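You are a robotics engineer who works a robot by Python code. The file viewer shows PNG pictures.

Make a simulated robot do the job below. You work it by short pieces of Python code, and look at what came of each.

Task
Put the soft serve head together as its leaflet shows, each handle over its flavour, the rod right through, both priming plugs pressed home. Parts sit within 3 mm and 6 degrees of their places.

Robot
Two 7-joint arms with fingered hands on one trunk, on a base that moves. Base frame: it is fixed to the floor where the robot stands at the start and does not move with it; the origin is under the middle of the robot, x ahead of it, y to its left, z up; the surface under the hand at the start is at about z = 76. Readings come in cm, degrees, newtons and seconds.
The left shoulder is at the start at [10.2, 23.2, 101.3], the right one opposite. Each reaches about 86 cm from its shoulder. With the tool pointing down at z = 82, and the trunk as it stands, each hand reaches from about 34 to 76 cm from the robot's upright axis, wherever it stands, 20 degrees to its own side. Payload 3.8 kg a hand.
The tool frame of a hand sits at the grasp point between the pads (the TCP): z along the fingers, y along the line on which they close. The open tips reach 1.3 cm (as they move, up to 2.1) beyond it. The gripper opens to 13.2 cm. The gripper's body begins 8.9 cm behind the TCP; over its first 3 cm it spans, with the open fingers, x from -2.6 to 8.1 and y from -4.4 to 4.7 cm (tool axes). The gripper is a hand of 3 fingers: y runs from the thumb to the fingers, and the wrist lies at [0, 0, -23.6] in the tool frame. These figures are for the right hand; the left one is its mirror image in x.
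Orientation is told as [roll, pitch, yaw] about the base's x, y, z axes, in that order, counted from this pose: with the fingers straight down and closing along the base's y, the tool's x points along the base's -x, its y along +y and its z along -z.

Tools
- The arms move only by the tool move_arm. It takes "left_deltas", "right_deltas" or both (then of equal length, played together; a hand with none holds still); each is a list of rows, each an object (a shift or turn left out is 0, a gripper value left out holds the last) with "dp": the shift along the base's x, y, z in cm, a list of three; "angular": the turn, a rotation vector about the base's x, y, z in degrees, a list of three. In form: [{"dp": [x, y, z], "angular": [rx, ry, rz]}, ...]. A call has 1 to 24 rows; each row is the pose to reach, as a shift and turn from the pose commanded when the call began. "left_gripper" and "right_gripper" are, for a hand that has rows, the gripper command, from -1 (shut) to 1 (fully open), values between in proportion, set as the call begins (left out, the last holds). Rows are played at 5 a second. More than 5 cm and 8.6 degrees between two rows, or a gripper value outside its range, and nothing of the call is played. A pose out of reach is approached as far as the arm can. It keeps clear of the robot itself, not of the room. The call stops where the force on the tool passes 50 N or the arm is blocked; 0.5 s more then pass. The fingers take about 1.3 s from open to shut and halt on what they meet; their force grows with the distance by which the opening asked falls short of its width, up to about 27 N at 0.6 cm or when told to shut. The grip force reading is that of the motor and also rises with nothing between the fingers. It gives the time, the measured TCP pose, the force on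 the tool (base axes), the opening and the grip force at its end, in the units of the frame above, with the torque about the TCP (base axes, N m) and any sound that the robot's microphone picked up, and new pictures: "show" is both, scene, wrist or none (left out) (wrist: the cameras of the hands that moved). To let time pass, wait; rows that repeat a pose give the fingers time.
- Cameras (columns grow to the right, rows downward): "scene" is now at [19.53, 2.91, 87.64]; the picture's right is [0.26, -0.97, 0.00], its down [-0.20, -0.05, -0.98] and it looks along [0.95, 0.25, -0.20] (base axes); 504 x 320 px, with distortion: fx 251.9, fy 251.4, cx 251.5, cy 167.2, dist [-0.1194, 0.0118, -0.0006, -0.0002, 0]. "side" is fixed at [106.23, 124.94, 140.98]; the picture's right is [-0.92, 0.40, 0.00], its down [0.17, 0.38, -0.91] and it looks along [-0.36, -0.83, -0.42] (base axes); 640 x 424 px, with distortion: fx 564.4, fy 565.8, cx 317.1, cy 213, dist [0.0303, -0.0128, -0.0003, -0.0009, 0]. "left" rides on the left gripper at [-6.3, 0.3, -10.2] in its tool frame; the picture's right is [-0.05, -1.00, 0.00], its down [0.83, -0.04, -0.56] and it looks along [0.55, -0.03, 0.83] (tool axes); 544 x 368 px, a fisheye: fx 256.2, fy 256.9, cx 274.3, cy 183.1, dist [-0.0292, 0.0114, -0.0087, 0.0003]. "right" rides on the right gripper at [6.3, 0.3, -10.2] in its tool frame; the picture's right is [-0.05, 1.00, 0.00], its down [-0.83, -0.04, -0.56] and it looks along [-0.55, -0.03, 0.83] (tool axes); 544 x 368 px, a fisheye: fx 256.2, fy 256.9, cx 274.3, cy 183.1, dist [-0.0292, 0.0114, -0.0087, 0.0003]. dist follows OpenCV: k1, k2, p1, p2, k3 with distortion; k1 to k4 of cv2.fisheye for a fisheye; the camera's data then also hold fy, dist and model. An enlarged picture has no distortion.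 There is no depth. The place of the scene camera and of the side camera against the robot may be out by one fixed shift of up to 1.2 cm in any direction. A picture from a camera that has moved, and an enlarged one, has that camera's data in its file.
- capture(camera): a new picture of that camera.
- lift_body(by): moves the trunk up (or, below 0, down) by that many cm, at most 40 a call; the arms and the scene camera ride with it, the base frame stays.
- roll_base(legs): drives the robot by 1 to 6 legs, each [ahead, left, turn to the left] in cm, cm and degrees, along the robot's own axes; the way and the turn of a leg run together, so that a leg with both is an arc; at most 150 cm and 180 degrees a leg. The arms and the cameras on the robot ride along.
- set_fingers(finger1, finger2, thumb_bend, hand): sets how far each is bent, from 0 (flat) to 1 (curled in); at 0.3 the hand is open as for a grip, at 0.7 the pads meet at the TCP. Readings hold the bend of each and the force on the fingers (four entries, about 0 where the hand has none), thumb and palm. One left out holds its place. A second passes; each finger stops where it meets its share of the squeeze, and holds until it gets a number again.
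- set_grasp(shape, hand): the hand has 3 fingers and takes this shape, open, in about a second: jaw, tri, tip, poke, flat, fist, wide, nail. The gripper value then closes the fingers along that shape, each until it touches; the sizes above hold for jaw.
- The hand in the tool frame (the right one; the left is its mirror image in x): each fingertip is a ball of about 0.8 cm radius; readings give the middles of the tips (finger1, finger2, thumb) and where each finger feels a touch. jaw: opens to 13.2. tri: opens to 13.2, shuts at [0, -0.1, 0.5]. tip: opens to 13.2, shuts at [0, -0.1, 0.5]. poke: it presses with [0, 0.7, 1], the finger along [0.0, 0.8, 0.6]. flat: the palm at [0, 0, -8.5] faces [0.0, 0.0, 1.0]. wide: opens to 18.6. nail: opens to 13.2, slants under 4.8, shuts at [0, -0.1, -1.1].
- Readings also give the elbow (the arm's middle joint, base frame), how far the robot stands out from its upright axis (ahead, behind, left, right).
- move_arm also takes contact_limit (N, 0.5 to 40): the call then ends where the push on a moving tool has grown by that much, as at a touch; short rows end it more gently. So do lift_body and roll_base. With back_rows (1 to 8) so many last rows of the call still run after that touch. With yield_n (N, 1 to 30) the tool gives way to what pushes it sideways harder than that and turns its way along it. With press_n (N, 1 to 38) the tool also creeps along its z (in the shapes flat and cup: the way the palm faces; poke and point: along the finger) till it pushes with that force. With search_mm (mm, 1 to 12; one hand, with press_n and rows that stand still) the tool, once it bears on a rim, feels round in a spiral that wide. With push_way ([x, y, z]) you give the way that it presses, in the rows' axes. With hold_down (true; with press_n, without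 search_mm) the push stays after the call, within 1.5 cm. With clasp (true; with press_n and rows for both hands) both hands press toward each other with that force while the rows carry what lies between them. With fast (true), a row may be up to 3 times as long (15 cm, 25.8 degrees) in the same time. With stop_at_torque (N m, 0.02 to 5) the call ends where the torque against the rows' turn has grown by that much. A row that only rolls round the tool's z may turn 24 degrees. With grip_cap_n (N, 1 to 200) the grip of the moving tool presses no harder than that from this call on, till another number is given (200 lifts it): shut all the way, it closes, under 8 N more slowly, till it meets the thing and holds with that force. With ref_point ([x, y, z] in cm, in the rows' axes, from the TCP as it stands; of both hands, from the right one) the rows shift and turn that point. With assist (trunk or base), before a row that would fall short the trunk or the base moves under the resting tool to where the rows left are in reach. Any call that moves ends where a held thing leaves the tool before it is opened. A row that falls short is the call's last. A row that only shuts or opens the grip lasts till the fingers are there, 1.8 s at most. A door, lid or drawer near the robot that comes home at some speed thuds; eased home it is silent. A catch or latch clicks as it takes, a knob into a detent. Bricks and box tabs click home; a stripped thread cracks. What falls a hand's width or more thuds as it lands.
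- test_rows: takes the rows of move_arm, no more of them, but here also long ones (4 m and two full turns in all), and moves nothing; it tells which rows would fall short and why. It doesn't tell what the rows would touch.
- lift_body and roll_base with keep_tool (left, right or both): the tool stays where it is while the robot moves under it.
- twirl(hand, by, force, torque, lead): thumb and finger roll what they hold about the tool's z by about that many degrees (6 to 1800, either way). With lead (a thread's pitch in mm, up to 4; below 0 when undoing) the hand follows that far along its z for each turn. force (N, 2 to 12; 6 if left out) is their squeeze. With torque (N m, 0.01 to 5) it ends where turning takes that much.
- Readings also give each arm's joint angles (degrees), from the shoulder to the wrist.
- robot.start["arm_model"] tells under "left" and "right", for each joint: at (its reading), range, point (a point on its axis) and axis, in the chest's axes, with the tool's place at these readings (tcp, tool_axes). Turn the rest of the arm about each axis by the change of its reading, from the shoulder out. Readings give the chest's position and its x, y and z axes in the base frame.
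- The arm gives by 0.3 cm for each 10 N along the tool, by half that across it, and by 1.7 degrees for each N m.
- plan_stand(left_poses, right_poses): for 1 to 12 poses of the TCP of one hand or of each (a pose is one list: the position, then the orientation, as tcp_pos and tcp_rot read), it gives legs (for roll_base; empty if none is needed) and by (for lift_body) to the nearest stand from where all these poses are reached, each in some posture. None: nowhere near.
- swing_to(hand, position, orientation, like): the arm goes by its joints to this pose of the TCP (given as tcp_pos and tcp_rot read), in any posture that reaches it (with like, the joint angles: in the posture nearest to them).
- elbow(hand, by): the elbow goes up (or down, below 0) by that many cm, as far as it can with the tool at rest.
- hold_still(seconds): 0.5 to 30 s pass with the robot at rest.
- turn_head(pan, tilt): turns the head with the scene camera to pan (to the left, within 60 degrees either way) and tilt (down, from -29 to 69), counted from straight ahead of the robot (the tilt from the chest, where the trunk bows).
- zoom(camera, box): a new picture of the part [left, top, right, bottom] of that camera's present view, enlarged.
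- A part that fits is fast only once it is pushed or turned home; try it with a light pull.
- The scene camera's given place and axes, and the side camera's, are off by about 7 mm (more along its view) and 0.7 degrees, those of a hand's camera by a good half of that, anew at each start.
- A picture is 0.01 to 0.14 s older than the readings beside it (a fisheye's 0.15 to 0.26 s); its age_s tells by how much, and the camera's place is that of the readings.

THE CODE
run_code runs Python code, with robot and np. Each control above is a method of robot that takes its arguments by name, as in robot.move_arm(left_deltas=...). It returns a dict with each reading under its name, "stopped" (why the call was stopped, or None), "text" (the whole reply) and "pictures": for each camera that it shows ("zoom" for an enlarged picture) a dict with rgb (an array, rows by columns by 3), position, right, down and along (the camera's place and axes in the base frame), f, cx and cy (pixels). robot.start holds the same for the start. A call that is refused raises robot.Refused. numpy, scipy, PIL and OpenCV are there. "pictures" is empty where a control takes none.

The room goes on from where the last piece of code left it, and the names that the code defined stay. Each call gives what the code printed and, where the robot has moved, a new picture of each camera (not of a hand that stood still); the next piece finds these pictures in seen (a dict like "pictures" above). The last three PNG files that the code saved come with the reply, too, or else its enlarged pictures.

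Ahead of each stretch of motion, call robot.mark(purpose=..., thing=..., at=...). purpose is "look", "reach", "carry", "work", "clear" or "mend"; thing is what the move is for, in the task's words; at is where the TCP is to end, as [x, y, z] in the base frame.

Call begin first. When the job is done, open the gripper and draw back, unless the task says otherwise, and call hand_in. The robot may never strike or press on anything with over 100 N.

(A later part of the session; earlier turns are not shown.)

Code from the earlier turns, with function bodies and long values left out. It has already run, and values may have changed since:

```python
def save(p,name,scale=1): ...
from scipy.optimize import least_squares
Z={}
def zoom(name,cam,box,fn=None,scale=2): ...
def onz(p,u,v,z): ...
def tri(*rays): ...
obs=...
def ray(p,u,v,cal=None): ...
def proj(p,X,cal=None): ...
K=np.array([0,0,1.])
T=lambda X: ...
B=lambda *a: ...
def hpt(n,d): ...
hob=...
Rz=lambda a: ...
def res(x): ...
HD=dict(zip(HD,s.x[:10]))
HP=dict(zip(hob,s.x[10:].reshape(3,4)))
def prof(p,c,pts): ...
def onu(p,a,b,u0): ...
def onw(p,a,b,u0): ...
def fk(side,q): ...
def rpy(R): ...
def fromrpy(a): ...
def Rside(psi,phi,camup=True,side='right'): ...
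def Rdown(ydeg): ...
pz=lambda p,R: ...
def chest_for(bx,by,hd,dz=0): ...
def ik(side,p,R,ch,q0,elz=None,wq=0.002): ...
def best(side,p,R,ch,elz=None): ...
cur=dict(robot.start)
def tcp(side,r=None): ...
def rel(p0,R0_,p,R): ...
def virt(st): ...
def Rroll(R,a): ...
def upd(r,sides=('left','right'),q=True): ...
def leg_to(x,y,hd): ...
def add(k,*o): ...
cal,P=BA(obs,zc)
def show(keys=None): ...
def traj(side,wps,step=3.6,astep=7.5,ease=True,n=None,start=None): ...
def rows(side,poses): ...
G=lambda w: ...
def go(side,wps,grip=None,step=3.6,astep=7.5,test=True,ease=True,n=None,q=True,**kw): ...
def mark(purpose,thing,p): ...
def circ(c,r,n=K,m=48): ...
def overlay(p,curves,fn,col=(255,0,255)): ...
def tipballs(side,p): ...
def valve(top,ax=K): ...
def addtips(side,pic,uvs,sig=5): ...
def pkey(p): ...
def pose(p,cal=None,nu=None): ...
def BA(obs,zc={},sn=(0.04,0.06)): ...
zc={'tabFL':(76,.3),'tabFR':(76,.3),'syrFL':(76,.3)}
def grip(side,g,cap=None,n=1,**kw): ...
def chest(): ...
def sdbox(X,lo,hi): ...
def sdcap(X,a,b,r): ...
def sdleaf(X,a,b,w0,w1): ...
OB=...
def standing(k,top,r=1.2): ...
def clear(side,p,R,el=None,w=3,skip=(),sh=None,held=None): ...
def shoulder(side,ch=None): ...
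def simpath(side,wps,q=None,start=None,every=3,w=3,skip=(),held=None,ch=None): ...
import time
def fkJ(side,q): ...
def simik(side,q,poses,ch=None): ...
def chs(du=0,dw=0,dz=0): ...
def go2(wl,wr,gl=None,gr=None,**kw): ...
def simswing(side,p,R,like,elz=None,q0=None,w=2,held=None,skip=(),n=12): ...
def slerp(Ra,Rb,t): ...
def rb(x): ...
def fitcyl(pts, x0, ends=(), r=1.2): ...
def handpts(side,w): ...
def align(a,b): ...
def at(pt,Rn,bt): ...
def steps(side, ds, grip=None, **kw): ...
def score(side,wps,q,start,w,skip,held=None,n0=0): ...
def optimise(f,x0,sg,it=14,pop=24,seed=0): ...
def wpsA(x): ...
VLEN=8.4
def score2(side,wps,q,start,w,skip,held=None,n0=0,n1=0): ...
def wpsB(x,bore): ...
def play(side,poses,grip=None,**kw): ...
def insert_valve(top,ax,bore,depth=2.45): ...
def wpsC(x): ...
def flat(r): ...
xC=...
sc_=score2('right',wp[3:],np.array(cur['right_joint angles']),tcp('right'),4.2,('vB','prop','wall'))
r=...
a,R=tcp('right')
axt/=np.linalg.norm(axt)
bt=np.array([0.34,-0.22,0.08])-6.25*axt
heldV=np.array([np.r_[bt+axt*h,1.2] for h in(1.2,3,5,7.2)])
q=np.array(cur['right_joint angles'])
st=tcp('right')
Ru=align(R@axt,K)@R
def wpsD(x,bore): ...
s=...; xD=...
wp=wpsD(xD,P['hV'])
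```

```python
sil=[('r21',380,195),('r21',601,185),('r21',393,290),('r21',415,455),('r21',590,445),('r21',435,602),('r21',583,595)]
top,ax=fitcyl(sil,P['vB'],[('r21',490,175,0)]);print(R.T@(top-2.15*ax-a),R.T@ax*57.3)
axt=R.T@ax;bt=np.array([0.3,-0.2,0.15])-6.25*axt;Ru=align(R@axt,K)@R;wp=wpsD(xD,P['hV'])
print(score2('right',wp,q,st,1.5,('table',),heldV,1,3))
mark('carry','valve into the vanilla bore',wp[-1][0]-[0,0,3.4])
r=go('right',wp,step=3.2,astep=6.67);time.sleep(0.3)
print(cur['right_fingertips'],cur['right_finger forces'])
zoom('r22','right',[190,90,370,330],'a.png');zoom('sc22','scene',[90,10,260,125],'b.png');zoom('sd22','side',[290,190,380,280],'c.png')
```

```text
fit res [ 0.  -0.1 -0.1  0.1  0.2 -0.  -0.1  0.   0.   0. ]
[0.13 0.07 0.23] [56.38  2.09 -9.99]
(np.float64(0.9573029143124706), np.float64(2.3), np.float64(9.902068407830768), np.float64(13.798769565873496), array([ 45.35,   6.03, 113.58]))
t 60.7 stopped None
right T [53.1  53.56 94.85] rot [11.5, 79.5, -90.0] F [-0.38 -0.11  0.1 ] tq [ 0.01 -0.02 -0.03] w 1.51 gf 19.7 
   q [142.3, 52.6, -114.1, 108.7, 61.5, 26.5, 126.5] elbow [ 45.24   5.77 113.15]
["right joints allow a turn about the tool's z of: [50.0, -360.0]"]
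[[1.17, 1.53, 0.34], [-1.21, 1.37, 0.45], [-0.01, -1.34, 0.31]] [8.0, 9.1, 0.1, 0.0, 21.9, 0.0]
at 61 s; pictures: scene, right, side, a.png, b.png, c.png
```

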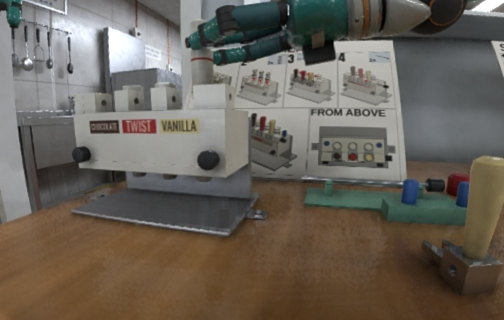

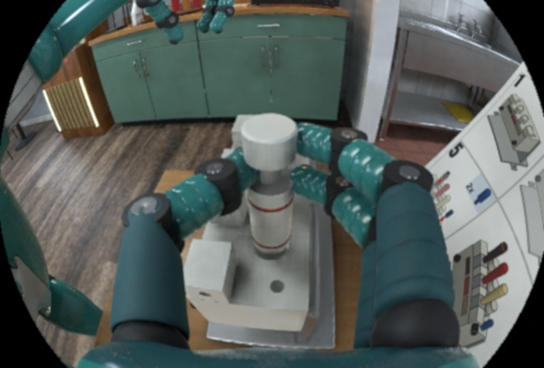

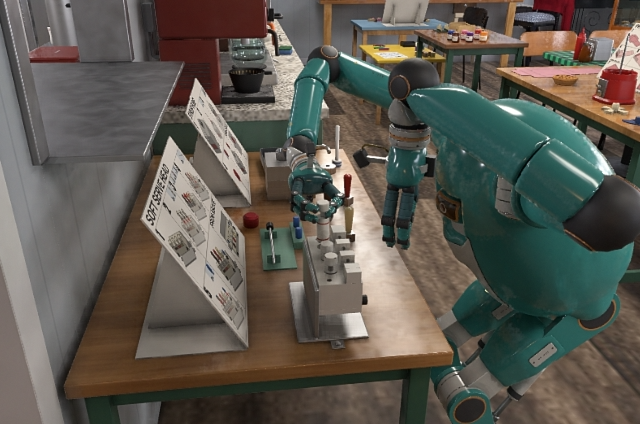

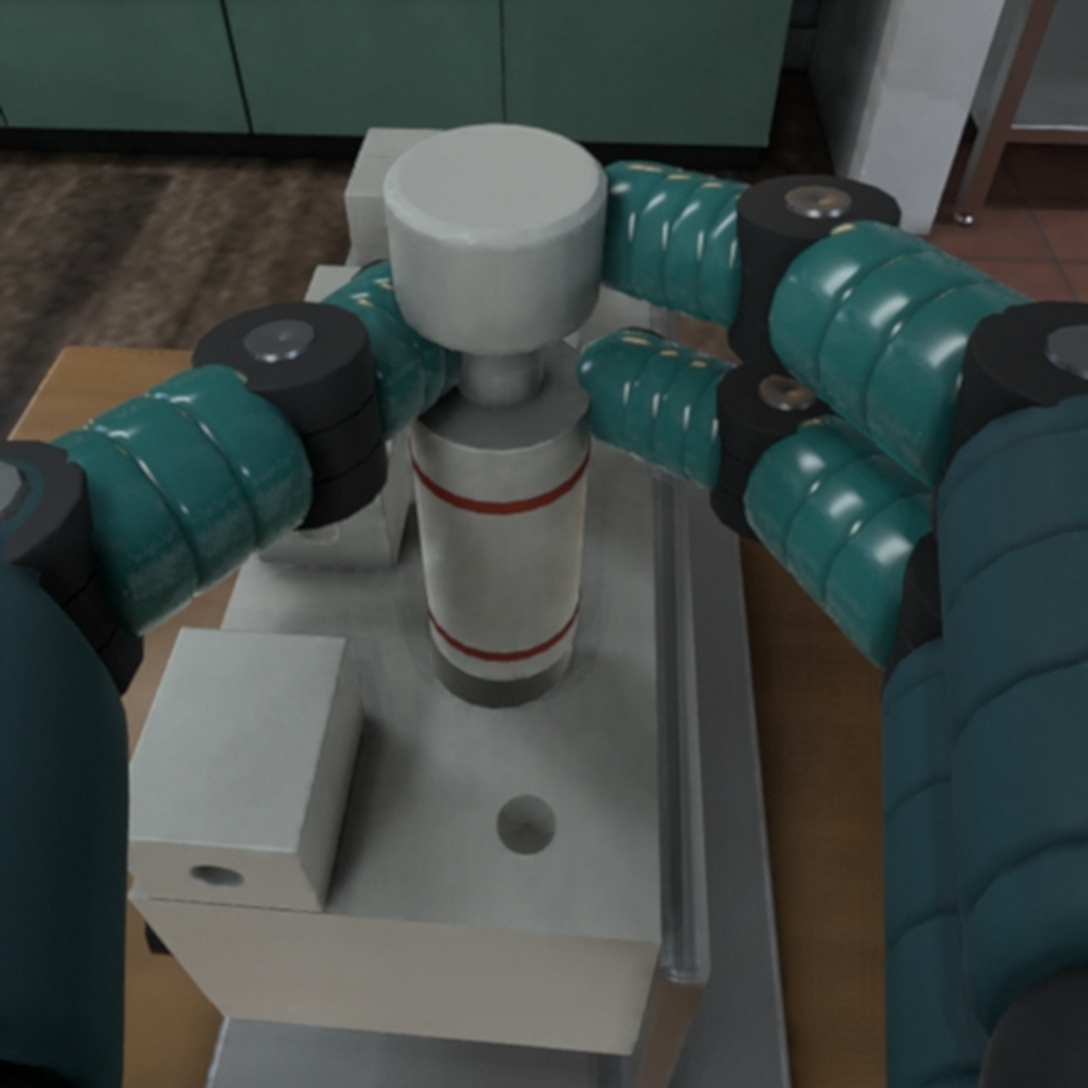

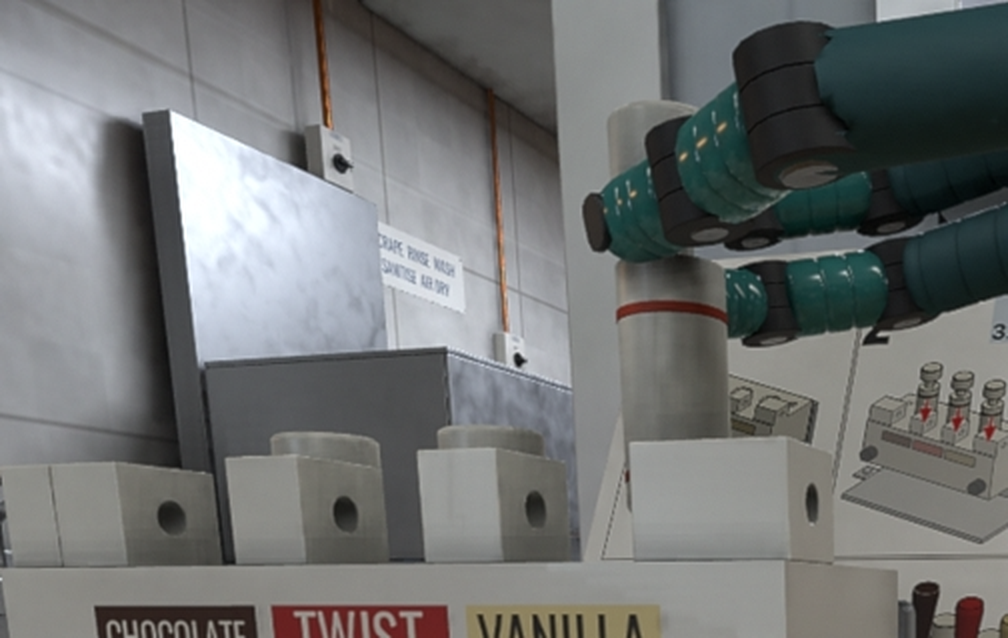

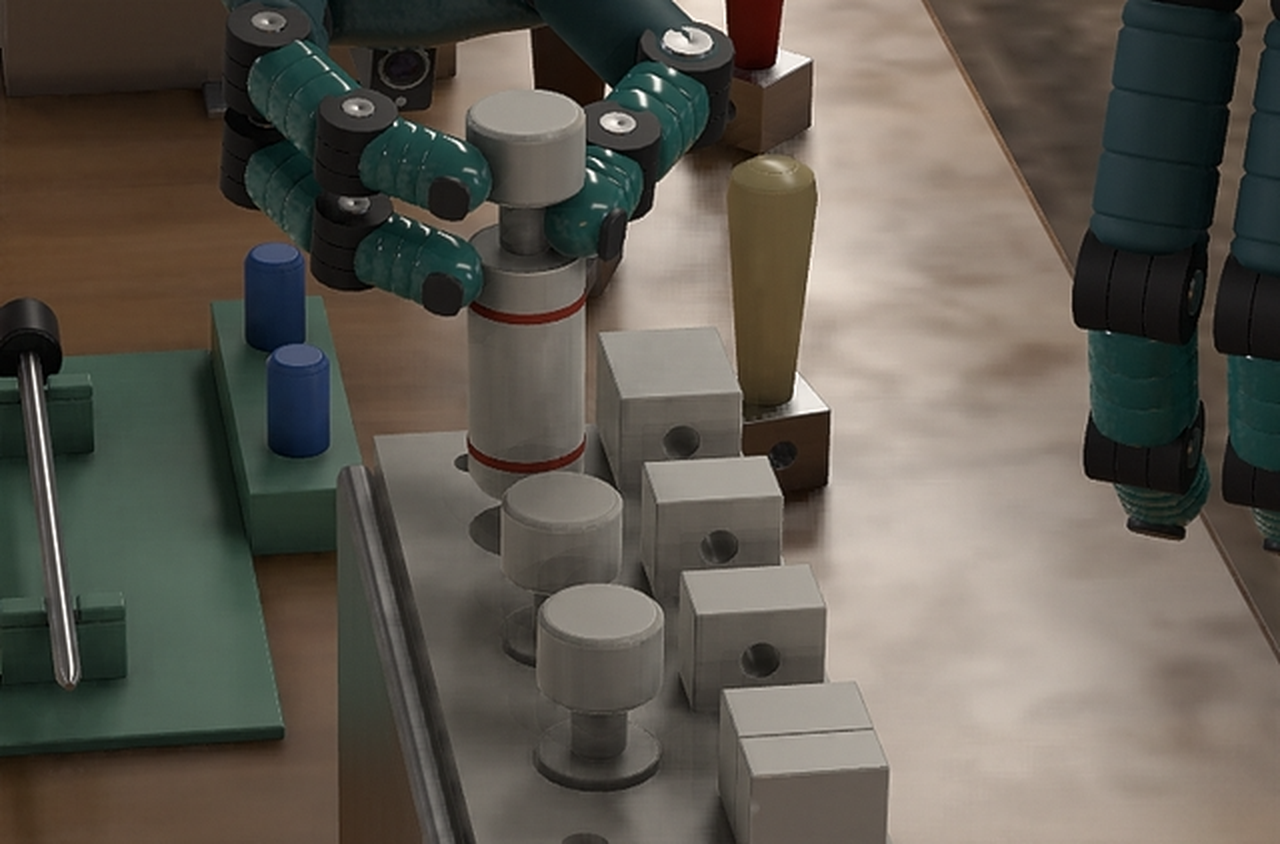

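```python
add('pR',('r22',526,824));add('rodhole',('r22',217,875),('sc22',812,503));add('lugTRR',('r22',295,849));add('lug1TLR',('r22',346,639));add('lug1TLF',('r22',181,628));add('cornerRR',('r22',659,941));add('lug4TLF',('r22',368,128));add('tabFL',('r22',64,347))
add('rh4',('sc22',172,517));add('rh3',('sc22',345,514));add('rh2',('sc22',536,509))
obs['hT']=[o for o in obs['hT'] if o[0]!='r11']
BA(obs,zc);show(['hC','hT','hV','pR','rodhole'])
a,R=tcp('right')
sil=[('r22',384,195),('r22',607,190),('r22',396,290),('r22',412,460),('r22',590,455),('r22',427,612),('r22',579,606),('sc22',608,125),('sc22',617,315),('sc22',727,320),('sc22',624,435),('sc22',730,430),('sd22',467,122),('sd22',585,122),('sd22',585,295),('sd22',469,330),('sd22',468,445),('sd22',585,443)]
top,ax=fitcyl(sil,a+[0,0,2],[('r22',495,177,0),('sd22',526,112,0)])
print('top',T(top),'axis',T(ax)*57.3,'bottom',T(top-VLEN*ax))
overlay(Z['r22'],[circ(P['hV'],1.24)]+valve(top,ax),'a.png')
if np.linalg.norm((top-VLEN*ax-P['hV'])[:2])<0.4:
    r=insert_valve(top,ax,P['hV'].copy())
    zoom('sd23','side',[290,200,380,290],'c.png')
```

```text
{'scene': array([0.25, 0.91, 0.41, 0.51, 0.41, 0.2 ]), 'side': array([ 0.26,  0.48, -0.22, -0.5 ,  0.47, -0.12]), 'left': array([ 0.07, -0.41,  0.06,  0.08,  0.04,  0.07]), 'right': array([ 0.17,  0.29, -0.17, -0.18, -0.59,  0.02])} rms 0.53
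hC [52.93 62.82 87.65] [2.8, 2.5, 0.5, 1.3, 2.2]
hT [52.88 58.25 87.67] [0.6, 1.7, 0.3, 1.3]
hV [52.83 53.62 87.66] [2.6, 1.3, 0.6, 0.7, 1.0]
pR [53.47 50.54 87.66] [1.0, 0.6, 0.2, 0.9, 0.5]
rodhole [49.36 49.1  88.77] [1.4, 0.9, 0.4, 2.8, 0.2, 0.7, 0.6, 1.0, 0.5]
fit res [-1.6  2.9 -2.6 -1.   3.9  0.3  3.6 -1.1 -0.3  0.7 -1.2 -0.4 -4.1  2.4  2.3 -3.8 -1.4  2.2 -1.8 -0.2 -0.9 -1.2  1.3 -1.5]
top [53.02 53.6  97.09] axis [ 0.99  0.81 57.29] bottom [52.87 53.48 88.69]
[('lug1', 0.4), ('lug2', 1.0)]
t 63.2 stopped None
right T [52.91 53.62 91.12] rot [17.8, 79.9, -83.5] F [1.64 0.46 0.2 ] tq [ 0.04 -0.08 -0.03] w 1.47 gf 19.0 
   q [136.7, 51.2, -113.4, 108.2, 63.2, 27.0, 118.9] elbow [ 46.19   6.02 110.34]
[[1.17, 1.53, 0.34], [-1.21, 1.37, 0.45], [-0.01, -1.34, 0.31]] [7.8, 9.4, 0.0, 0.1, 20.9, 0.1]
[]
at 63 s; pictures: scene, right, side, a.png, c.png
```

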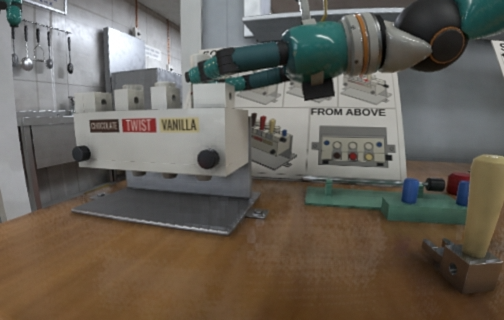

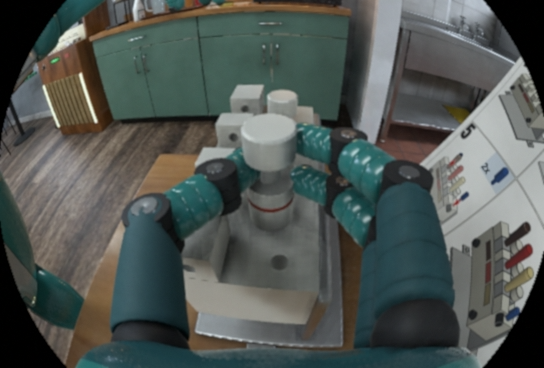

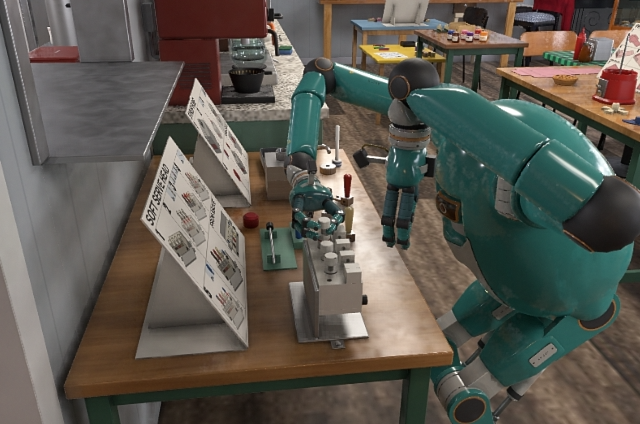

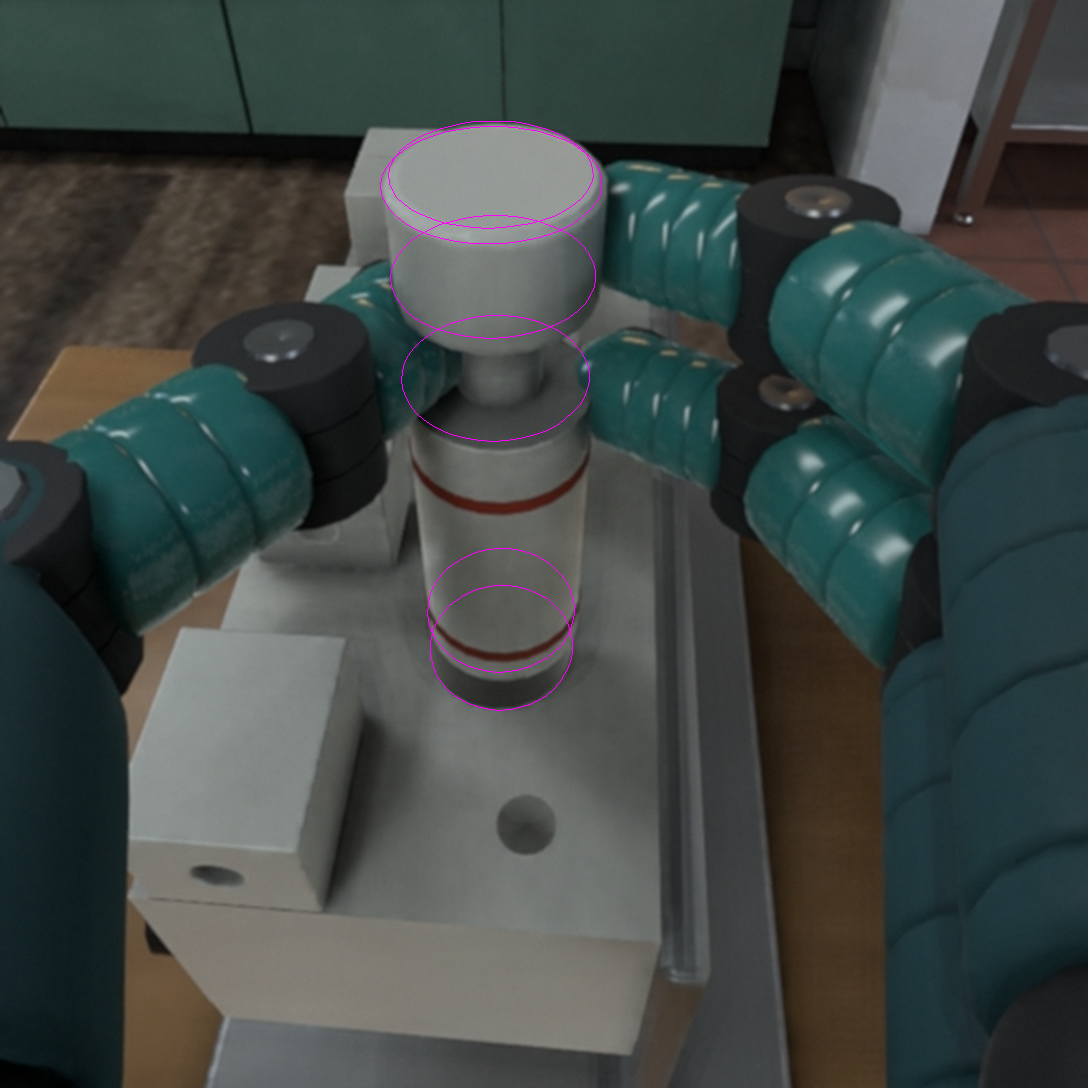

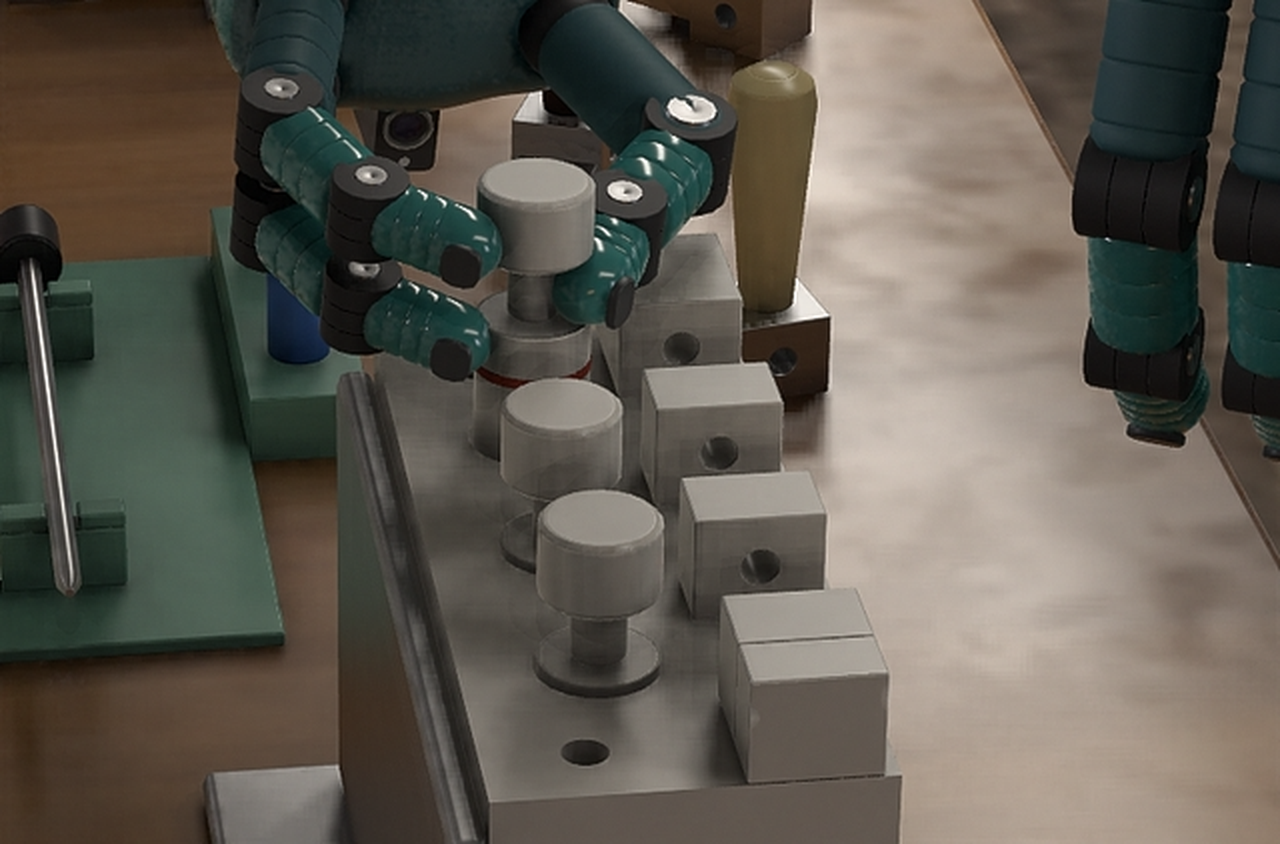

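```python
a,R=tcp('right');mark('clear','valve in the vanilla bore',a)
grip('right',G(4.4));time.sleep(.3)
zoom('r24','right',[190,60,370,300],'a.png');zoom('sd24','side',[290,200,380,290],'c.png')
OB['vV']=lambda X:sdcap(X,(52.85,53.6,87),(52.85,53.6,90.1),1.25)
```

```text
t 64.3 stopped None
right T [52.89 53.62 91.12] rot [17.4, 79.9, -83.8] F [0.4  0.42 0.6 ] tq [-0.01  0.01  0.  ] w 4.5 gf 0.0 
   q [136.8, 51.2, -113.4, 108.1, 63.2, 27.1, 119.0] elbow [ 46.49   5.74 110.46]
[[1.25, 2.91, 0.49], [-1.26, 2.88, 0.52], [0.03, -3.17, 0.47]] [0.0, 0.0, 0.0, 0.0, 0.0, 0.0]
["right joints allow a turn about the tool's z of: [60.0, -360.0]"]
at 64 s; pictures: scene, right, side, a.png, c.png
```

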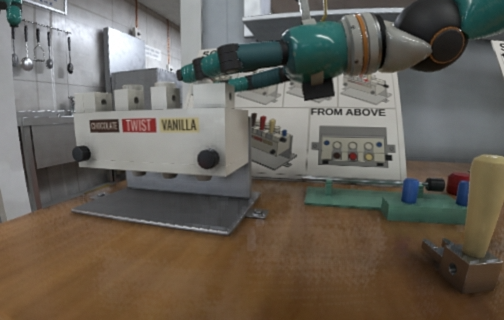

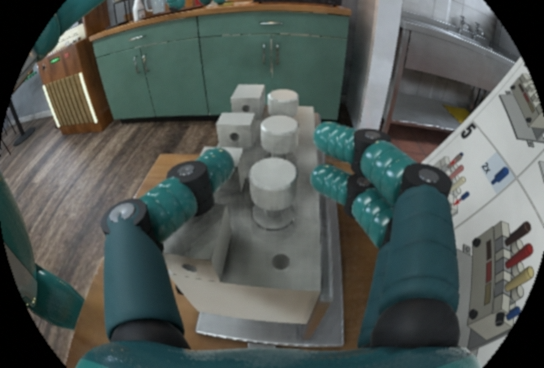

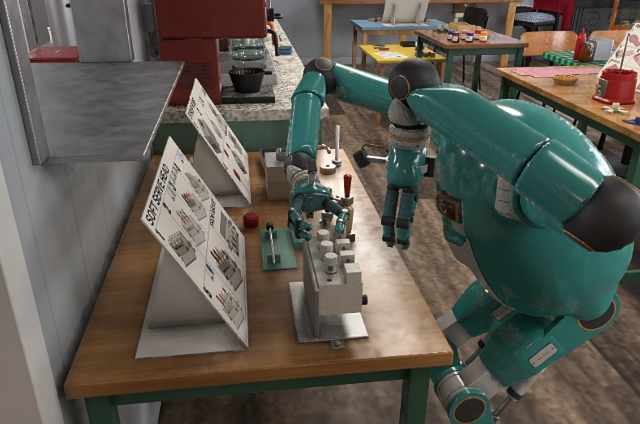

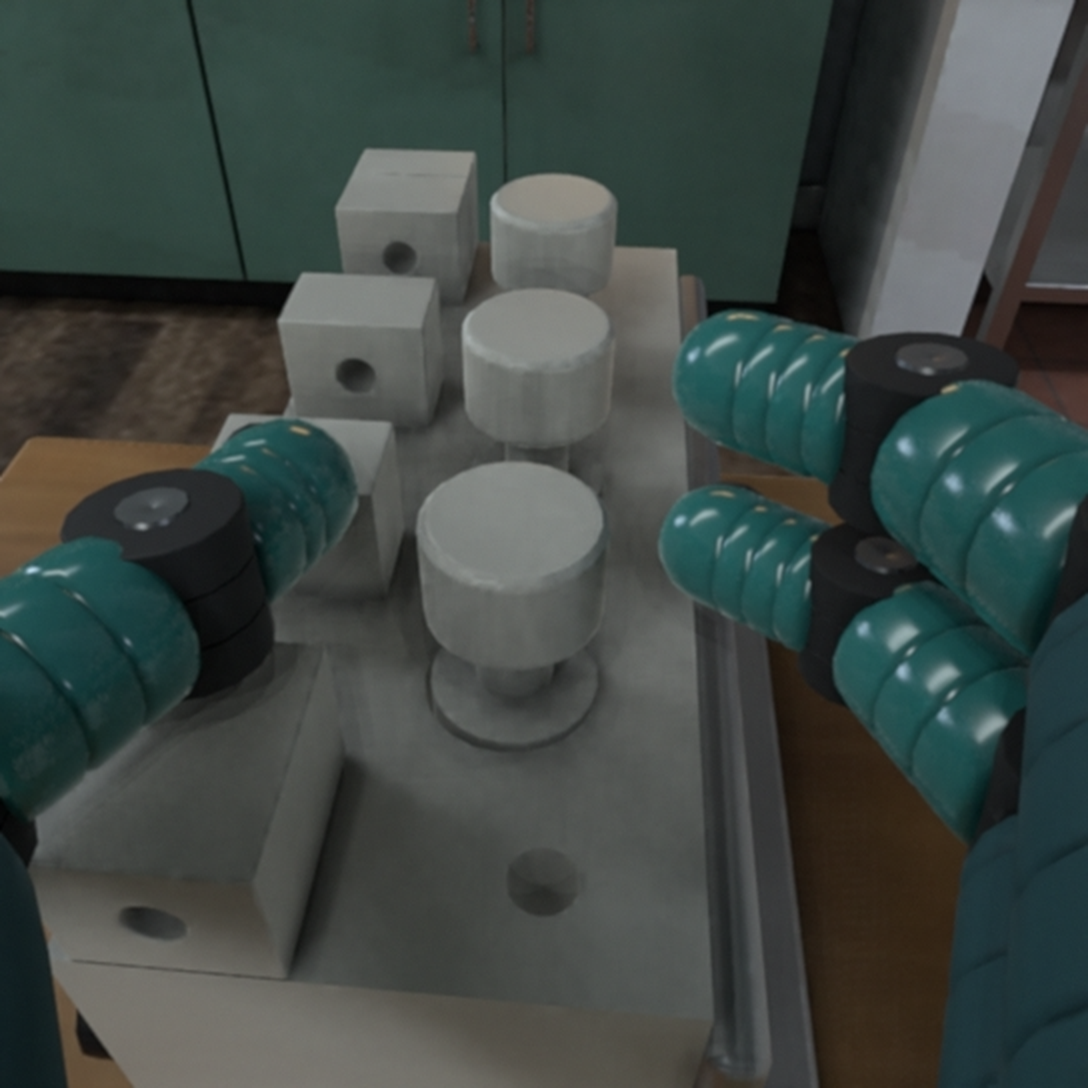

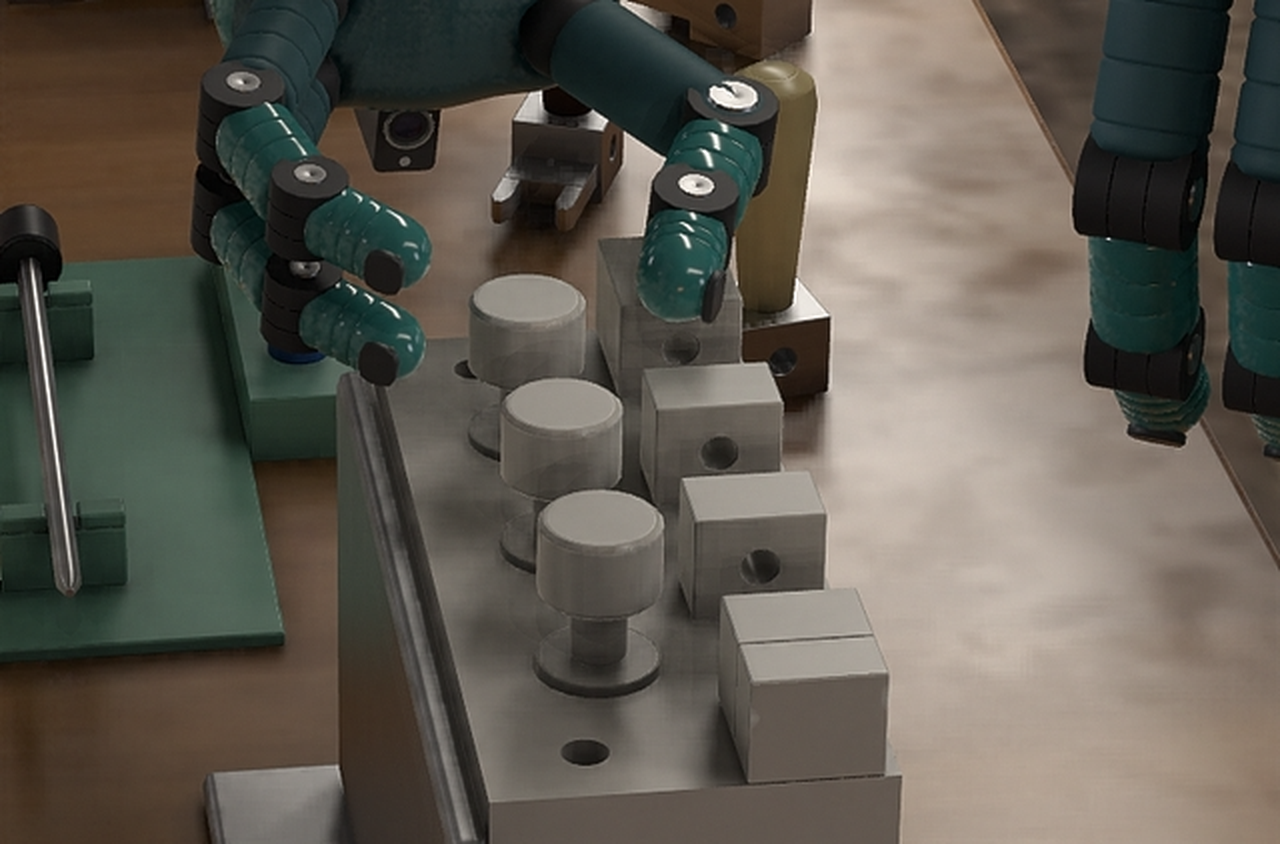

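```python
hob['yel']+=[('r2_parts','rtl',686,168),('r2_parts','rtr',578,195),('r2_parts','tipr',626,384),('l3b','rtl',450,896),('l3b','ftr',539,823),('l3b','tipl',488,741),('l3b','tipr',540,734),('l3b','holel',439,859)]
hob['brn']+=[('r2_parts','rtl',144,321),('r2_parts','ftl',242,350),('r2_parts','ftr',219,434),('r2_parts','tipl',346,384),('r2_parts','tipr',329,441),('r2_parts','holel',200,323),('l3b','rtl',839,838),('l3b','ftr',889,737),('l3b','holel',786,819)]
hob['red']+=[('l3b','holel',872,938),('l3b','rtl',862,966),('l3b','rtr',863,1000),('l3b','tipl',1005,885),('l3b','tipr',999,915)]
def res(x):
    d=dict(zip(HD,x[:10]));out=[]
    for i,k in enumerate(hob):
        q=x[10+4*i:14+4*i]
        for n,pt,u,v in hob[k]: out+=list((proj(Z[n],q[:3]+Rz(q[3])@hpt(pt,d))[0]-[u,v]))
    return np.array(out)
s=least_squares(res,np.r_[list(HD.values()),np.concatenate([HP[k] for k in hob])],loss='soft_l1',f_scale=2)
HD=dict(zip(HD,s.x[:10]));print({k:round(float(v),3) for k,v in HD.items()});HP=dict(zip(hob,s.x[10:].reshape(3,4)));HY={k:v[3]+15.8 for k,v in HP.items()}
for k in HP: print(k,T(HP[k][:3]),round(HY[k],1),T(P[k]))
print(np.abs(s.fun).mean())
show([k for k in P if k.startswith(('lug','rh','rod'))])
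gB=np.r_[HP['brn'][:2],83.9]
wp=[(B(53,49,95),Rside(92,18)),(B(49,32,94),Rside(120,60)),(gB+[0,0,4.5],Rdown(HY['brn'])),(gB,Rdown(HY['brn']))]
q,e=simpath('right',wp,every=2,w=4.4,skip=('brn',))
wp2=[(gB+[0,0,7],Rdown(HY['brn'])),(B(43,45,96.5),Rdown(25)),(B(42,62.9,96),Rdown(0)),(B(49.5,62.9,95.6),Rdown(0))]
q,e=simpath('right',wp2,q,e,every=2,w=2,skip=('brn',))
print(robot.test_rows(right_deltas=rows('right',wp+wp2))['text'])
```

```text
{'L': 1.272, 'Wd': 1.272, 'H': 2.143, 'zf': 1.144, 'wf': 1.128, 'a1': 2.795, 'a2': 4.286, 'bt': 0.912, 'zh': 1.061, 'wi': 0.624}
yel [43.   30.32 76.15] 10.5 [43.06 30.32 84.74]
brn [46.16 17.98 76.16] 67.1 [46.21 18.   84.76]
red [39.29  9.15 76.14] -46.6 [39.21  9.16 84.8 ]
1.0876006141681664
rodhole [49.36 49.1  88.77] [1.4, 0.9, 0.4, 2.8, 0.2, 0.7, 0.6, 1.0, 0.5]
rh2 [49.4  55.1  88.78] [1.4, 1.2, 0.5, 3.0, 0.7, 0.5, 0.5, 0.9, 0.3, 0.6]
rh3 [49.43 59.69 88.77] [4.0, 0.7, 0.5, 0.8, 1.4, 0.5, 1.7, 0.7, 0.5, 0.7]
rodtip [61.91 43.01 78.41] [2.0, 4.9, 1.2]
lugTRF [48.09 49.13 89.83] [2.0, 0.6, 3.5, 2.0, 0.6, 2.0, 0.5]
lugTRR [50.62 49.11 89.82] [4.8, 1.5, 1.8, 0.6, 0.9, 0.4, 1.1]
lug2TRR [50.67 55.09 89.83] [2.9, 2.4, 0.6, 1.4, 1.1, 2.2]
lug3TRR [50.73 59.66 89.85] [6.5, 2.4, 1.8, 1.6, 1.8, 0.7]
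lug4TRR [50.74 64.28 89.82] [2.9, 2.9, 1.0, 1.2]
lug1TLF [48.1  52.25 89.84] [0.7, 1.2, 2.5, 0.7, 1.5, 0.4, 0.7]
lug1TLR [50.66 52.27 89.79] [2.4, 2.2, 2.5, 1.2, 0.7, 0.9]
lug2TRF [48.14 55.11 89.83] [1.9, 1.2, 1.6, 2.6, 1.1]
lug2TLF [48.13 56.85 89.83] [0.8, 0.8, 0.9, 0.8, 1.0]
lug2TLR [50.68 56.89 89.8 ] [2.6, 0.8, 7.0, 4.1, 0.4]
lug3TRF [48.19 59.69 89.85] [0.4, 1.1, 4.5, 4.8, 0.9]
lug3TLF [48.16 61.47 89.83] [0.6, 0.6, 2.5, 0.1]
lug3TLR [50.74 61.41 89.84] [0.8, 0.6, 3.0, 0.4, 0.3]
lug4TRF [48.21 64.35 89.84] [2.4, 1.1, 4.3, 3.6, 0.1]
lug4TLF [48.23 67.48 89.83] [0.4, 1.0, 2.4, 1.8, 0.6, 0.5]
lug4TLR [50.8  67.43 89.84] [0.9, 1.4, 0.8]
rh4 [49.49 64.31 88.78] [1.0, 0.7, 0.9, 0.2, 0.1, 0.3, 0.4, 0.6]
0 [53. 52. 93.] [ 142.   53. -116.  110.   62.   26.  124.] 0.0 el [ 45.   5. 113.] [('vV', 1.4), ('lug1', 1.6)]
2 [53. 47. 95.] [ 161.   56. -133.  112.   49.   32.  144.] 0.0 el [ 41.   5. 121.] [('lug1', 4.4), ('body', 5.5)]
4 [52. 42. 95.] [ 169.   58. -139.  109.   24.   40.  163.] 0.0 el [ 38.   4. 123.] [('lug1', 7.8), ('body', 8.1)]
6 [50. 37. 95.] [ 169.   60. -139.  106.    7.   51.  169.] 1.9 el [ 38.   3. 123.] [('lug1', 10.4), ('yel', 10.5)]
8 [49. 33. 94.] [ 169.   60. -138.  101.   -5.   63.  169.] 3.8 el [ 38.   3. 123.] [('yel', 8.3), ('plugs', 11.9)]
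10 [48. 27. 93.] [ 169.   67. -133.  104.  -21.   70.  169.] 3.9 el [ 36.  -0. 122.] [('yel', 8.3), ('plugs', 11.6)]
12 [47. 22. 92.] [ 169.   77. -128.  112.  -39.   74.  169.] 3.3 el [ 34.  -5. 120.] [('yel', 8.6), ('plugs', 10.7)]
14 [46. 18. 90.] [ 169.   83. -125.  122.  -54.   76.  169.] 2.4 el [ 32.  -8. 119.] [('red', 8.0), ('yel', 8.9)]
16 [46. 18. 85.] [ 169.   84. -128.  128.  -62.   71.  169.] 2.7 el [ 32.  -8. 118.] [('red', 5.5), ('plugs', 6.1)]
17 [46. 18. 84.] [ 169.   85. -128.  130.  -63.   70.  169.] 3.5 el [ 32.  -8. 118.] [('red', 5.1), ('plugs', 5.3)]
0 [46. 18. 86.] [ 169.   83. -128.  128.  -61.   71.  169.] 2.4 el [ 32.  -8. 118.] [('red', 6.6), ('plugs', 7.1)]
2 [46. 19. 92.] [ 169.   84. -120.  121.  -54.   81.  169.] 3.4 el [ 32.  -8. 119.] [('red', 10.3), ('yel', 10.6)]
4 [45. 25. 94.] [ 169.   72. -122.  111.  -41.   79.  169.] 7.7 el [ 35.  -3. 121.] [('yel', 8.8), ('plugs', 14.0)]
6 [44. 32. 96.] [ 169.   58. -125.  102.  -27.   75.  169.] 10.5 el [ 38.   4. 124.] [('yel', 9.1), ('lug1', 15.2)]
8 [44. 39. 96.] [ 169.   44. -129.   92.  -14.   74.  169.] 12.6 el [ 39.  12. 124.] [('lug1', 10.1), ('body', 11.2)]
10 [43. 46. 96.] [ 169.   29. -134.   82.    2.   75.  169.] 14.4 el [ 40.  20. 124.] [('lug1', 6.7), ('body', 8.4)]
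12 [43. 53. 96.] [ 169.    9. -147.   61.   21.   86.  172.] 15.1 el [ 38.  30. 121.] [('lug1', 6.2), ('lug2', 6.6)]
14 [42. 60. 96.] [ 169.    3. -147.   57.   28.   82.  172.] 16.5 el [ 37.  33. 119.] [('lug3', 6.3), ('lug2', 6.6)]
16 [45. 63. 96.] [ 169.    5. -147.   63.   36.   69.  172.] 16.6 el [ 38.  32. 120.] [('lug3', 4.7), ('lug4', 4.7)]
18 [50. 63. 96.] [ 169.    7. -147.   66.   36.   61.  172.] 15.7 el [ 38.  31. 120.] [('vC', 3.3), ('vT', 4.2)]
right hand would fall short: row 2, 3, 4, 5, 6, 7, 8 (row 2: joint 1, 7 at its end (1 is at the shoulder); short by 7.7 cm and 22.0 degrees; another posture of the arm reaches the last pose; with assist the robot looks for a place from which the rows are in reach)
right fingertips at the last pose, as now bent (base frame): [[67.9, 47.3, 95.1], [67.3, 45.0, 95.1], [61.7, 47.8, 95.2]]
at 64 s; pictures: scene, side
```

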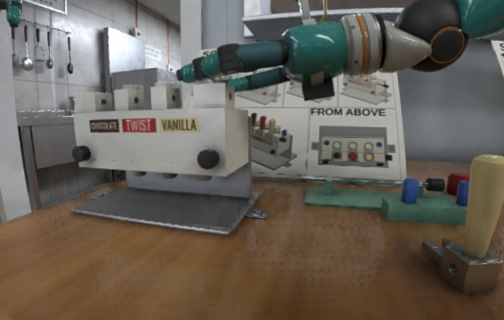

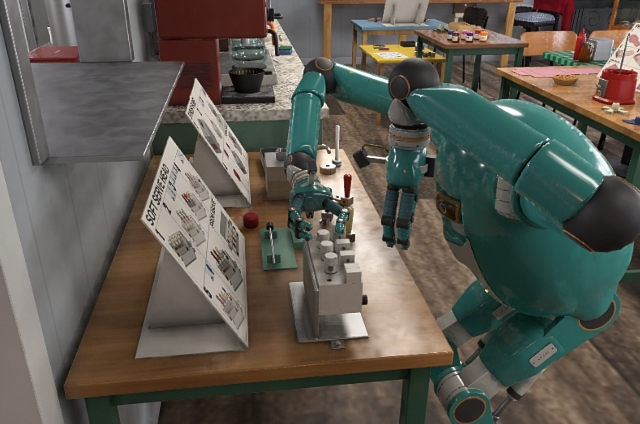

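```python
HEAD_YAW=np.degrees(np.arctan2(-(49.49-49.36),64.31-49.1));print('head yaw',HEAD_YAW)
gY=np.r_[HP['yel'][:2],83.9]
q,e=simpath('right',[(B(53,50,95.5),Rside(95,12))],w=4.4)
q1=simswing('right',gY+[0,0,6],Rdown(HY['yel']),[125,50,-60,130,110,-95,100],108,q0=q,w=4.4)
heldH=np.array([[0,0,z,1.1] for z in(0.3,2,4)]+[[x,y,6.6,1.1] for x in(-.3,.3) for y in(-.3,.3)]+[[x,y,7,.5] for x in(-.7,.7) for y in(2,3,3.9)])
st=(gY+[0,0,6],Rdown(HY['yel']));q=q1
for k,wslot in(('yel',53.65),('red',58.25),('brn',62.85)):
    g=np.r_[HP[k][:2],83.9];Rg=Rdown(HY[k]);print('==',k)
    q,st=simpath('right',([(B(46,40,99),Rdown(0)),(g+[0,0,6],Rg)] if k!='yel' else [])+[(g,Rg)],q,st,every=20,w=4.4,skip=(k,))
    q,st=simpath('right',[(g+[0,0,10],Rg),(B(42,wslot-8,96.5),Rdown(0)),(B(42.5,wslot,96),Rdown(0)),(B(49.5,wslot,95.6),Rdown(0))],q,st,every=20,w=2,skip=(k,))
```

```text
head yaw -0.4896955931292338
0 [53. 52. 92.] [ 140.   53. -116.  109.   61.   28.  124.] 0.0 el [ 46.   5. 112.] [('vV', 1.3), ('lug1', 1.6)]
2 [53. 50. 96.] [ 149.   57. -122.  111.   57.   31.  134.] 0.0 el [ 43.   4. 116.] [('vV', 4.0), ('lug1', 4.7)]
goal [125.  59. -60. 128. 111. -99.  89.] 0.0
0.0 [53. 50. 96.] x [-0.   0.2  1. ] el [ 43.   4. 116.] [('vV', 4.0), ('lug1', 4.7)]
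0.09 [55. 51. 95.] x [-0.   0.3  1. ] el [ 44.   4. 115.] [('vV', 3.1), ('lug1', 4.1)]
0.18 [56. 52. 94.] x [-0.   0.3  0.9] el [ 44.   4. 114.] [('vV', 1.8), ('lug1', 3.5)]
0.27 [56. 51. 93.] x [0.  0.4 0.9] el [ 44.   4. 114.] [('vV', 0.8), ('lug1', 2.6)]
0.36 [56. 51. 92.] x [0.  0.5 0.8] el [ 44.   3. 113.] [('vV', 0.2), ('lug1', 1.5)]
0.45 [55. 49. 91.] x [0.1 0.6 0.8] el [ 45.   3. 112.] [('lug1', 0.2), ('vV', 1.2)]
0.55 [54. 47. 90.] x [0.1 0.7 0.7] el [ 45.   3. 111.] [('lug1', 0.0), ('body', 0.7)]
0.64 [52. 45. 89.] x [0.1 0.8 0.6] el [ 45.   2. 111.] [('body', 2.6), ('lug1', 2.7)]
0.73 [49. 42. 88.] x [0.1 0.9 0.4] el [ 45.   2. 110.] [('body', 5.5), ('lug1', 5.7)]
0.82 [47. 38. 88.] x [0.  1.  0.3] el [ 45.   2. 109.] [('yel', 7.1), ('plugs', 8.3)]
0.91 [45. 35. 89.] x [-0.1  1.   0.1] el [ 45.   1. 109.] [('yel', 4.0), ('plugs', 8.9)]
1.0 [43. 30. 90.] x [-0.2  1.   0. ] el [ 45.   1. 108.] [('yel', 4.3), ('brn', 10.8)]
== yel
0 [43. 30. 88.] [123.  59. -62. 129. 108. -97.  89.] 0.0 el [ 45.   1. 107.] [('plugs', 9.4), ('brn', 10.1)]
2 [43. 30. 84.] [119.  59. -65. 131. 102. -94.  90.] 0.0 el [ 45.   1. 105.] [('table', 6.5), ('plugs', 6.9)]
0 [43. 30. 86.] [121.  59. -63. 130. 105. -96.  90.] 0.0 el [ 45.   1. 106.] [('table', 8.4), ('plugs', 8.8)]
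12 [50. 54. 96.] [ 144.   19.  -70.   73.  108. -101.   88.] 0.0 el [ 46.  25. 113.] [('vV', 3.3), ('vT', 4.2)]
== red
0 [49. 52. 96.] [ 143.   22.  -69.   77.  109. -101.   89.] 0.0 el [ 46.  23. 113.] [('vV', 3.7), ('lug1', 5.3)]
16 [39.  9. 84.] [ 81. 112. -35. 144. 111. -84. 107.] 0.0 el [ 22. -15. 110.] [('pump', 3.1), ('spout', 4.6)]
0 [39.  9. 86.] [ 83. 112. -33. 143. 114. -86. 107.] 0.0 el [ 22. -15. 110.] [('pump', 4.6), ('spout', 5.1)]
20 [50. 58. 96.] [ 141.    7.  -59.   59.   95. -108.   85.] 0.0 el [ 44.  30. 110.] [('vT', 3.3), ('vC', 4.2)]
== brn
0 [49. 57. 96.] [ 140.   10.  -58.   65.   96. -109.   88.] 0.0 el [ 45.  29. 110.] [('vT', 3.6), ('vV', 3.8)]
17 [46. 18. 84.] [  92.   75.  -36.  132.  100. -107.   12.] 0.0 el [38. -9. 99.] [('plung', 4.5), ('red', 5.1)]
0 [46. 18. 86.] [  94.   75.  -35.  131.  103. -108.   13.] 0.0 el [38. -9. 99.] [('plung', 5.2), ('spout', 6.4)]
19 [50. 63. 96.] [ 149.   -2.  -68.   39.  103. -103.   76.] 0.0 el [ 40.  36. 112.] [('vC', 3.3), ('vT', 4.2)]
at 64 s; pictures: none, as the robot has not moved
```

```python
wp=[(B(53.3,51,94),Rside(93,10)),(B(54,42.5,96),Rside(82,8))]
q,e=simpath('right',wp,w=4.4,every=1)
q1=simswing('right',gY+[0,0,5.5],Rdown(HY['yel']),[125,50,-60,130,110,-95,100],108,q0=q,w=4.4)
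```

```text
0 [53. 53. 93.] [ 140.   53. -115.  110.   63.   27.  122.] 0.0 el [ 46.   5. 112.] [('vV', 1.5), ('lug1', 1.8)]
1 [53. 50. 95.] [ 142.   59. -116.  114.   63.   26.  125.] 0.0 el [ 44.   2. 113.] [('lug1', 3.8), ('vV', 3.8)]
2 [54. 47. 96.] [ 142.   66. -115.  119.   66.   23.  121.] 0.0 el [ 42.  -1. 113.] [('lug1', 5.2), ('body', 6.2)]
3 [54. 44. 96.] [ 141.   72. -115.  123.   68.   22.  118.] 0.0 el [ 40.  -4. 112.] [('lug1', 6.7), ('body', 7.9)]
4 [54. 42. 96.] [ 141.   75. -115.  124.   68.   21.  117.] 0.0 el [ 39.  -5. 112.] [('lug1', 7.6), ('body', 8.9)]
goal [126.  60. -61. 128. 111. -98.  89.] 0.0
0.0 [54. 43. 96.] x [0.  0.1 1. ] el [ 39.  -5. 112.] [('lug1', 7.6), ('body', 8.9)]
0.09 [55. 43. 95.] x [0.  0.2 1. ] el [ 40.  -4. 112.] [('lug1', 5.7), ('body', 7.2)]
0.18 [55. 44. 93.] x [0.  0.4 0.9] el [ 41.  -4. 112.] [('lug1', 4.4), ('body', 5.6)]
0.27 [55. 44. 92.] x [0.1 0.5 0.9] el [ 41.  -3. 111.] [('lug1', 3.5), ('body', 4.3)]
0.36 [54. 44. 90.] x [0.1 0.6 0.8] el [ 42.  -3. 111.] [('lug1', 3.5), ('body', 3.8)]
0.45 [53. 43. 89.] x [0.1 0.7 0.7] el [ 42.  -2. 111.] [('body', 4.2), ('lug1', 4.3)]
0.55 [52. 42. 88.] x [0.1 0.8 0.6] el [ 43.  -2. 110.] [('body', 5.5), ('lug1', 5.6)]
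0.64 [50. 40. 88.] x [0.1 0.9 0.5] el [ 43.  -1. 110.] [('body', 7.0), ('lug1', 7.4)]
0.73 [48. 38. 87.] x [0.  0.9 0.4] el [ 44.  -1. 110.] [('yel', 6.6), ('plugs', 7.1)]
0.82 [46. 36. 88.] x [-0.   1.   0.3] el [ 44.  -0. 109.] [('yel', 4.4), ('plugs', 7.3)]
0.91 [44. 33. 88.] x [-0.1  1.   0.1] el [ 45.   0. 109.] [('yel', 2.9), ('plugs', 8.6)]
1.0 [43. 30. 89.] x [-0.2  1.   0. ] el [ 45.   1. 108.] [('yel', 3.8), ('plugs', 10.4)]
at 64 s; pictures: none, as the robot has not moved
```

```python
mark('clear','valve in the vanilla bore',wp[-1][0])
r=go('right',wp,step=3.4,astep=7)
mark('reach','vanilla handle',gY)
Rg=Rdown(HY['yel']);pre=gY+[0,0,5.5]-0.2*Rg[:,1]
r=upd(robot.swing_to(hand='right',position=[float(x) for x in pre],orientation=[float(x) for x in rpy(Rg)],like=[float(x) for x in q1]),('right',));time.sleep(.3)
def hmodel(c,R,d=None):
    d=d or HD;L,Wd,H=d['L'],d['Wd'],d['H'];f=lambda pts:c+np.array(pts,float)@R.T
    sq=lambda z:[[L,Wd,z],[L,-Wd,z],[-L,-Wd,z],[-L,Wd,z],[L,Wd,z]]
    out=[f(sq(H)),f(sq(0))]+[f([[a*L,b*Wd,0],[a*L,b*Wd,H]]) for a in(1,-1) for b in(1,-1)]
    z=d['zf'];wf,wi,a1,a2,bt_=d['wf'],d['wi'],d['a1'],d['a2'],d['bt']
    out.append(f([[L,wf,z],[a2-.4,wf,z],[a2,bt_,z],[a2-.4,wi,z],[a1,wi,z],[a1,-wi,z],[a2-.4,-wi,z],[a2,-bt_,z],[a2-.4,-wf,z],[L,-wf,z]]))
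    return out+[circ(c+R[:,2]*8.62,.61,R[:,2]),circ(c+R[:,2]*8.33,1.06,R[:,2])]+[circ(c+R@[0,s*Wd,d['zh']],.39,R[:,1]) for s in(1,-1)]
p=zoom('r25','right',[170,50,380,260]);overlay(p,hmodel(HP['yel'][:3],Rz(HP['yel'][3]))+tipballs('right',p),'a.png')
```

```text
t 65.9 stopped None
right T [54.07 42.2  96.05] rot [-0.3, 82.0, -114.5] F [ 0.02  1.04 -1.  ] tq [-0.03  0.   -0.02] w 4.52 gf 0.1 
   q [140.7, 75.2, -114.9, 124.4, 68.1, 21.0, 117.3] elbow [ 39.03  -5.27 112.31]
["right joints allow a turn about the tool's z of: [60.0, -360.0]"]
t 69.4 stopped None
right T [42.85 30.09 89.42] rot [-0.2, 0.2, -95.2] F [-0.01  0.41 -0.2 ] tq [-0.04 -0.   -0.02] w 4.52 gf 0.0 
   q [125.1, 59.5, -60.5, 128.3, 110.9, -98.2, 89.1] elbow [ 45.12   1.01 107.54]
at 69 s; pictures: scene, right, side, a.png
```

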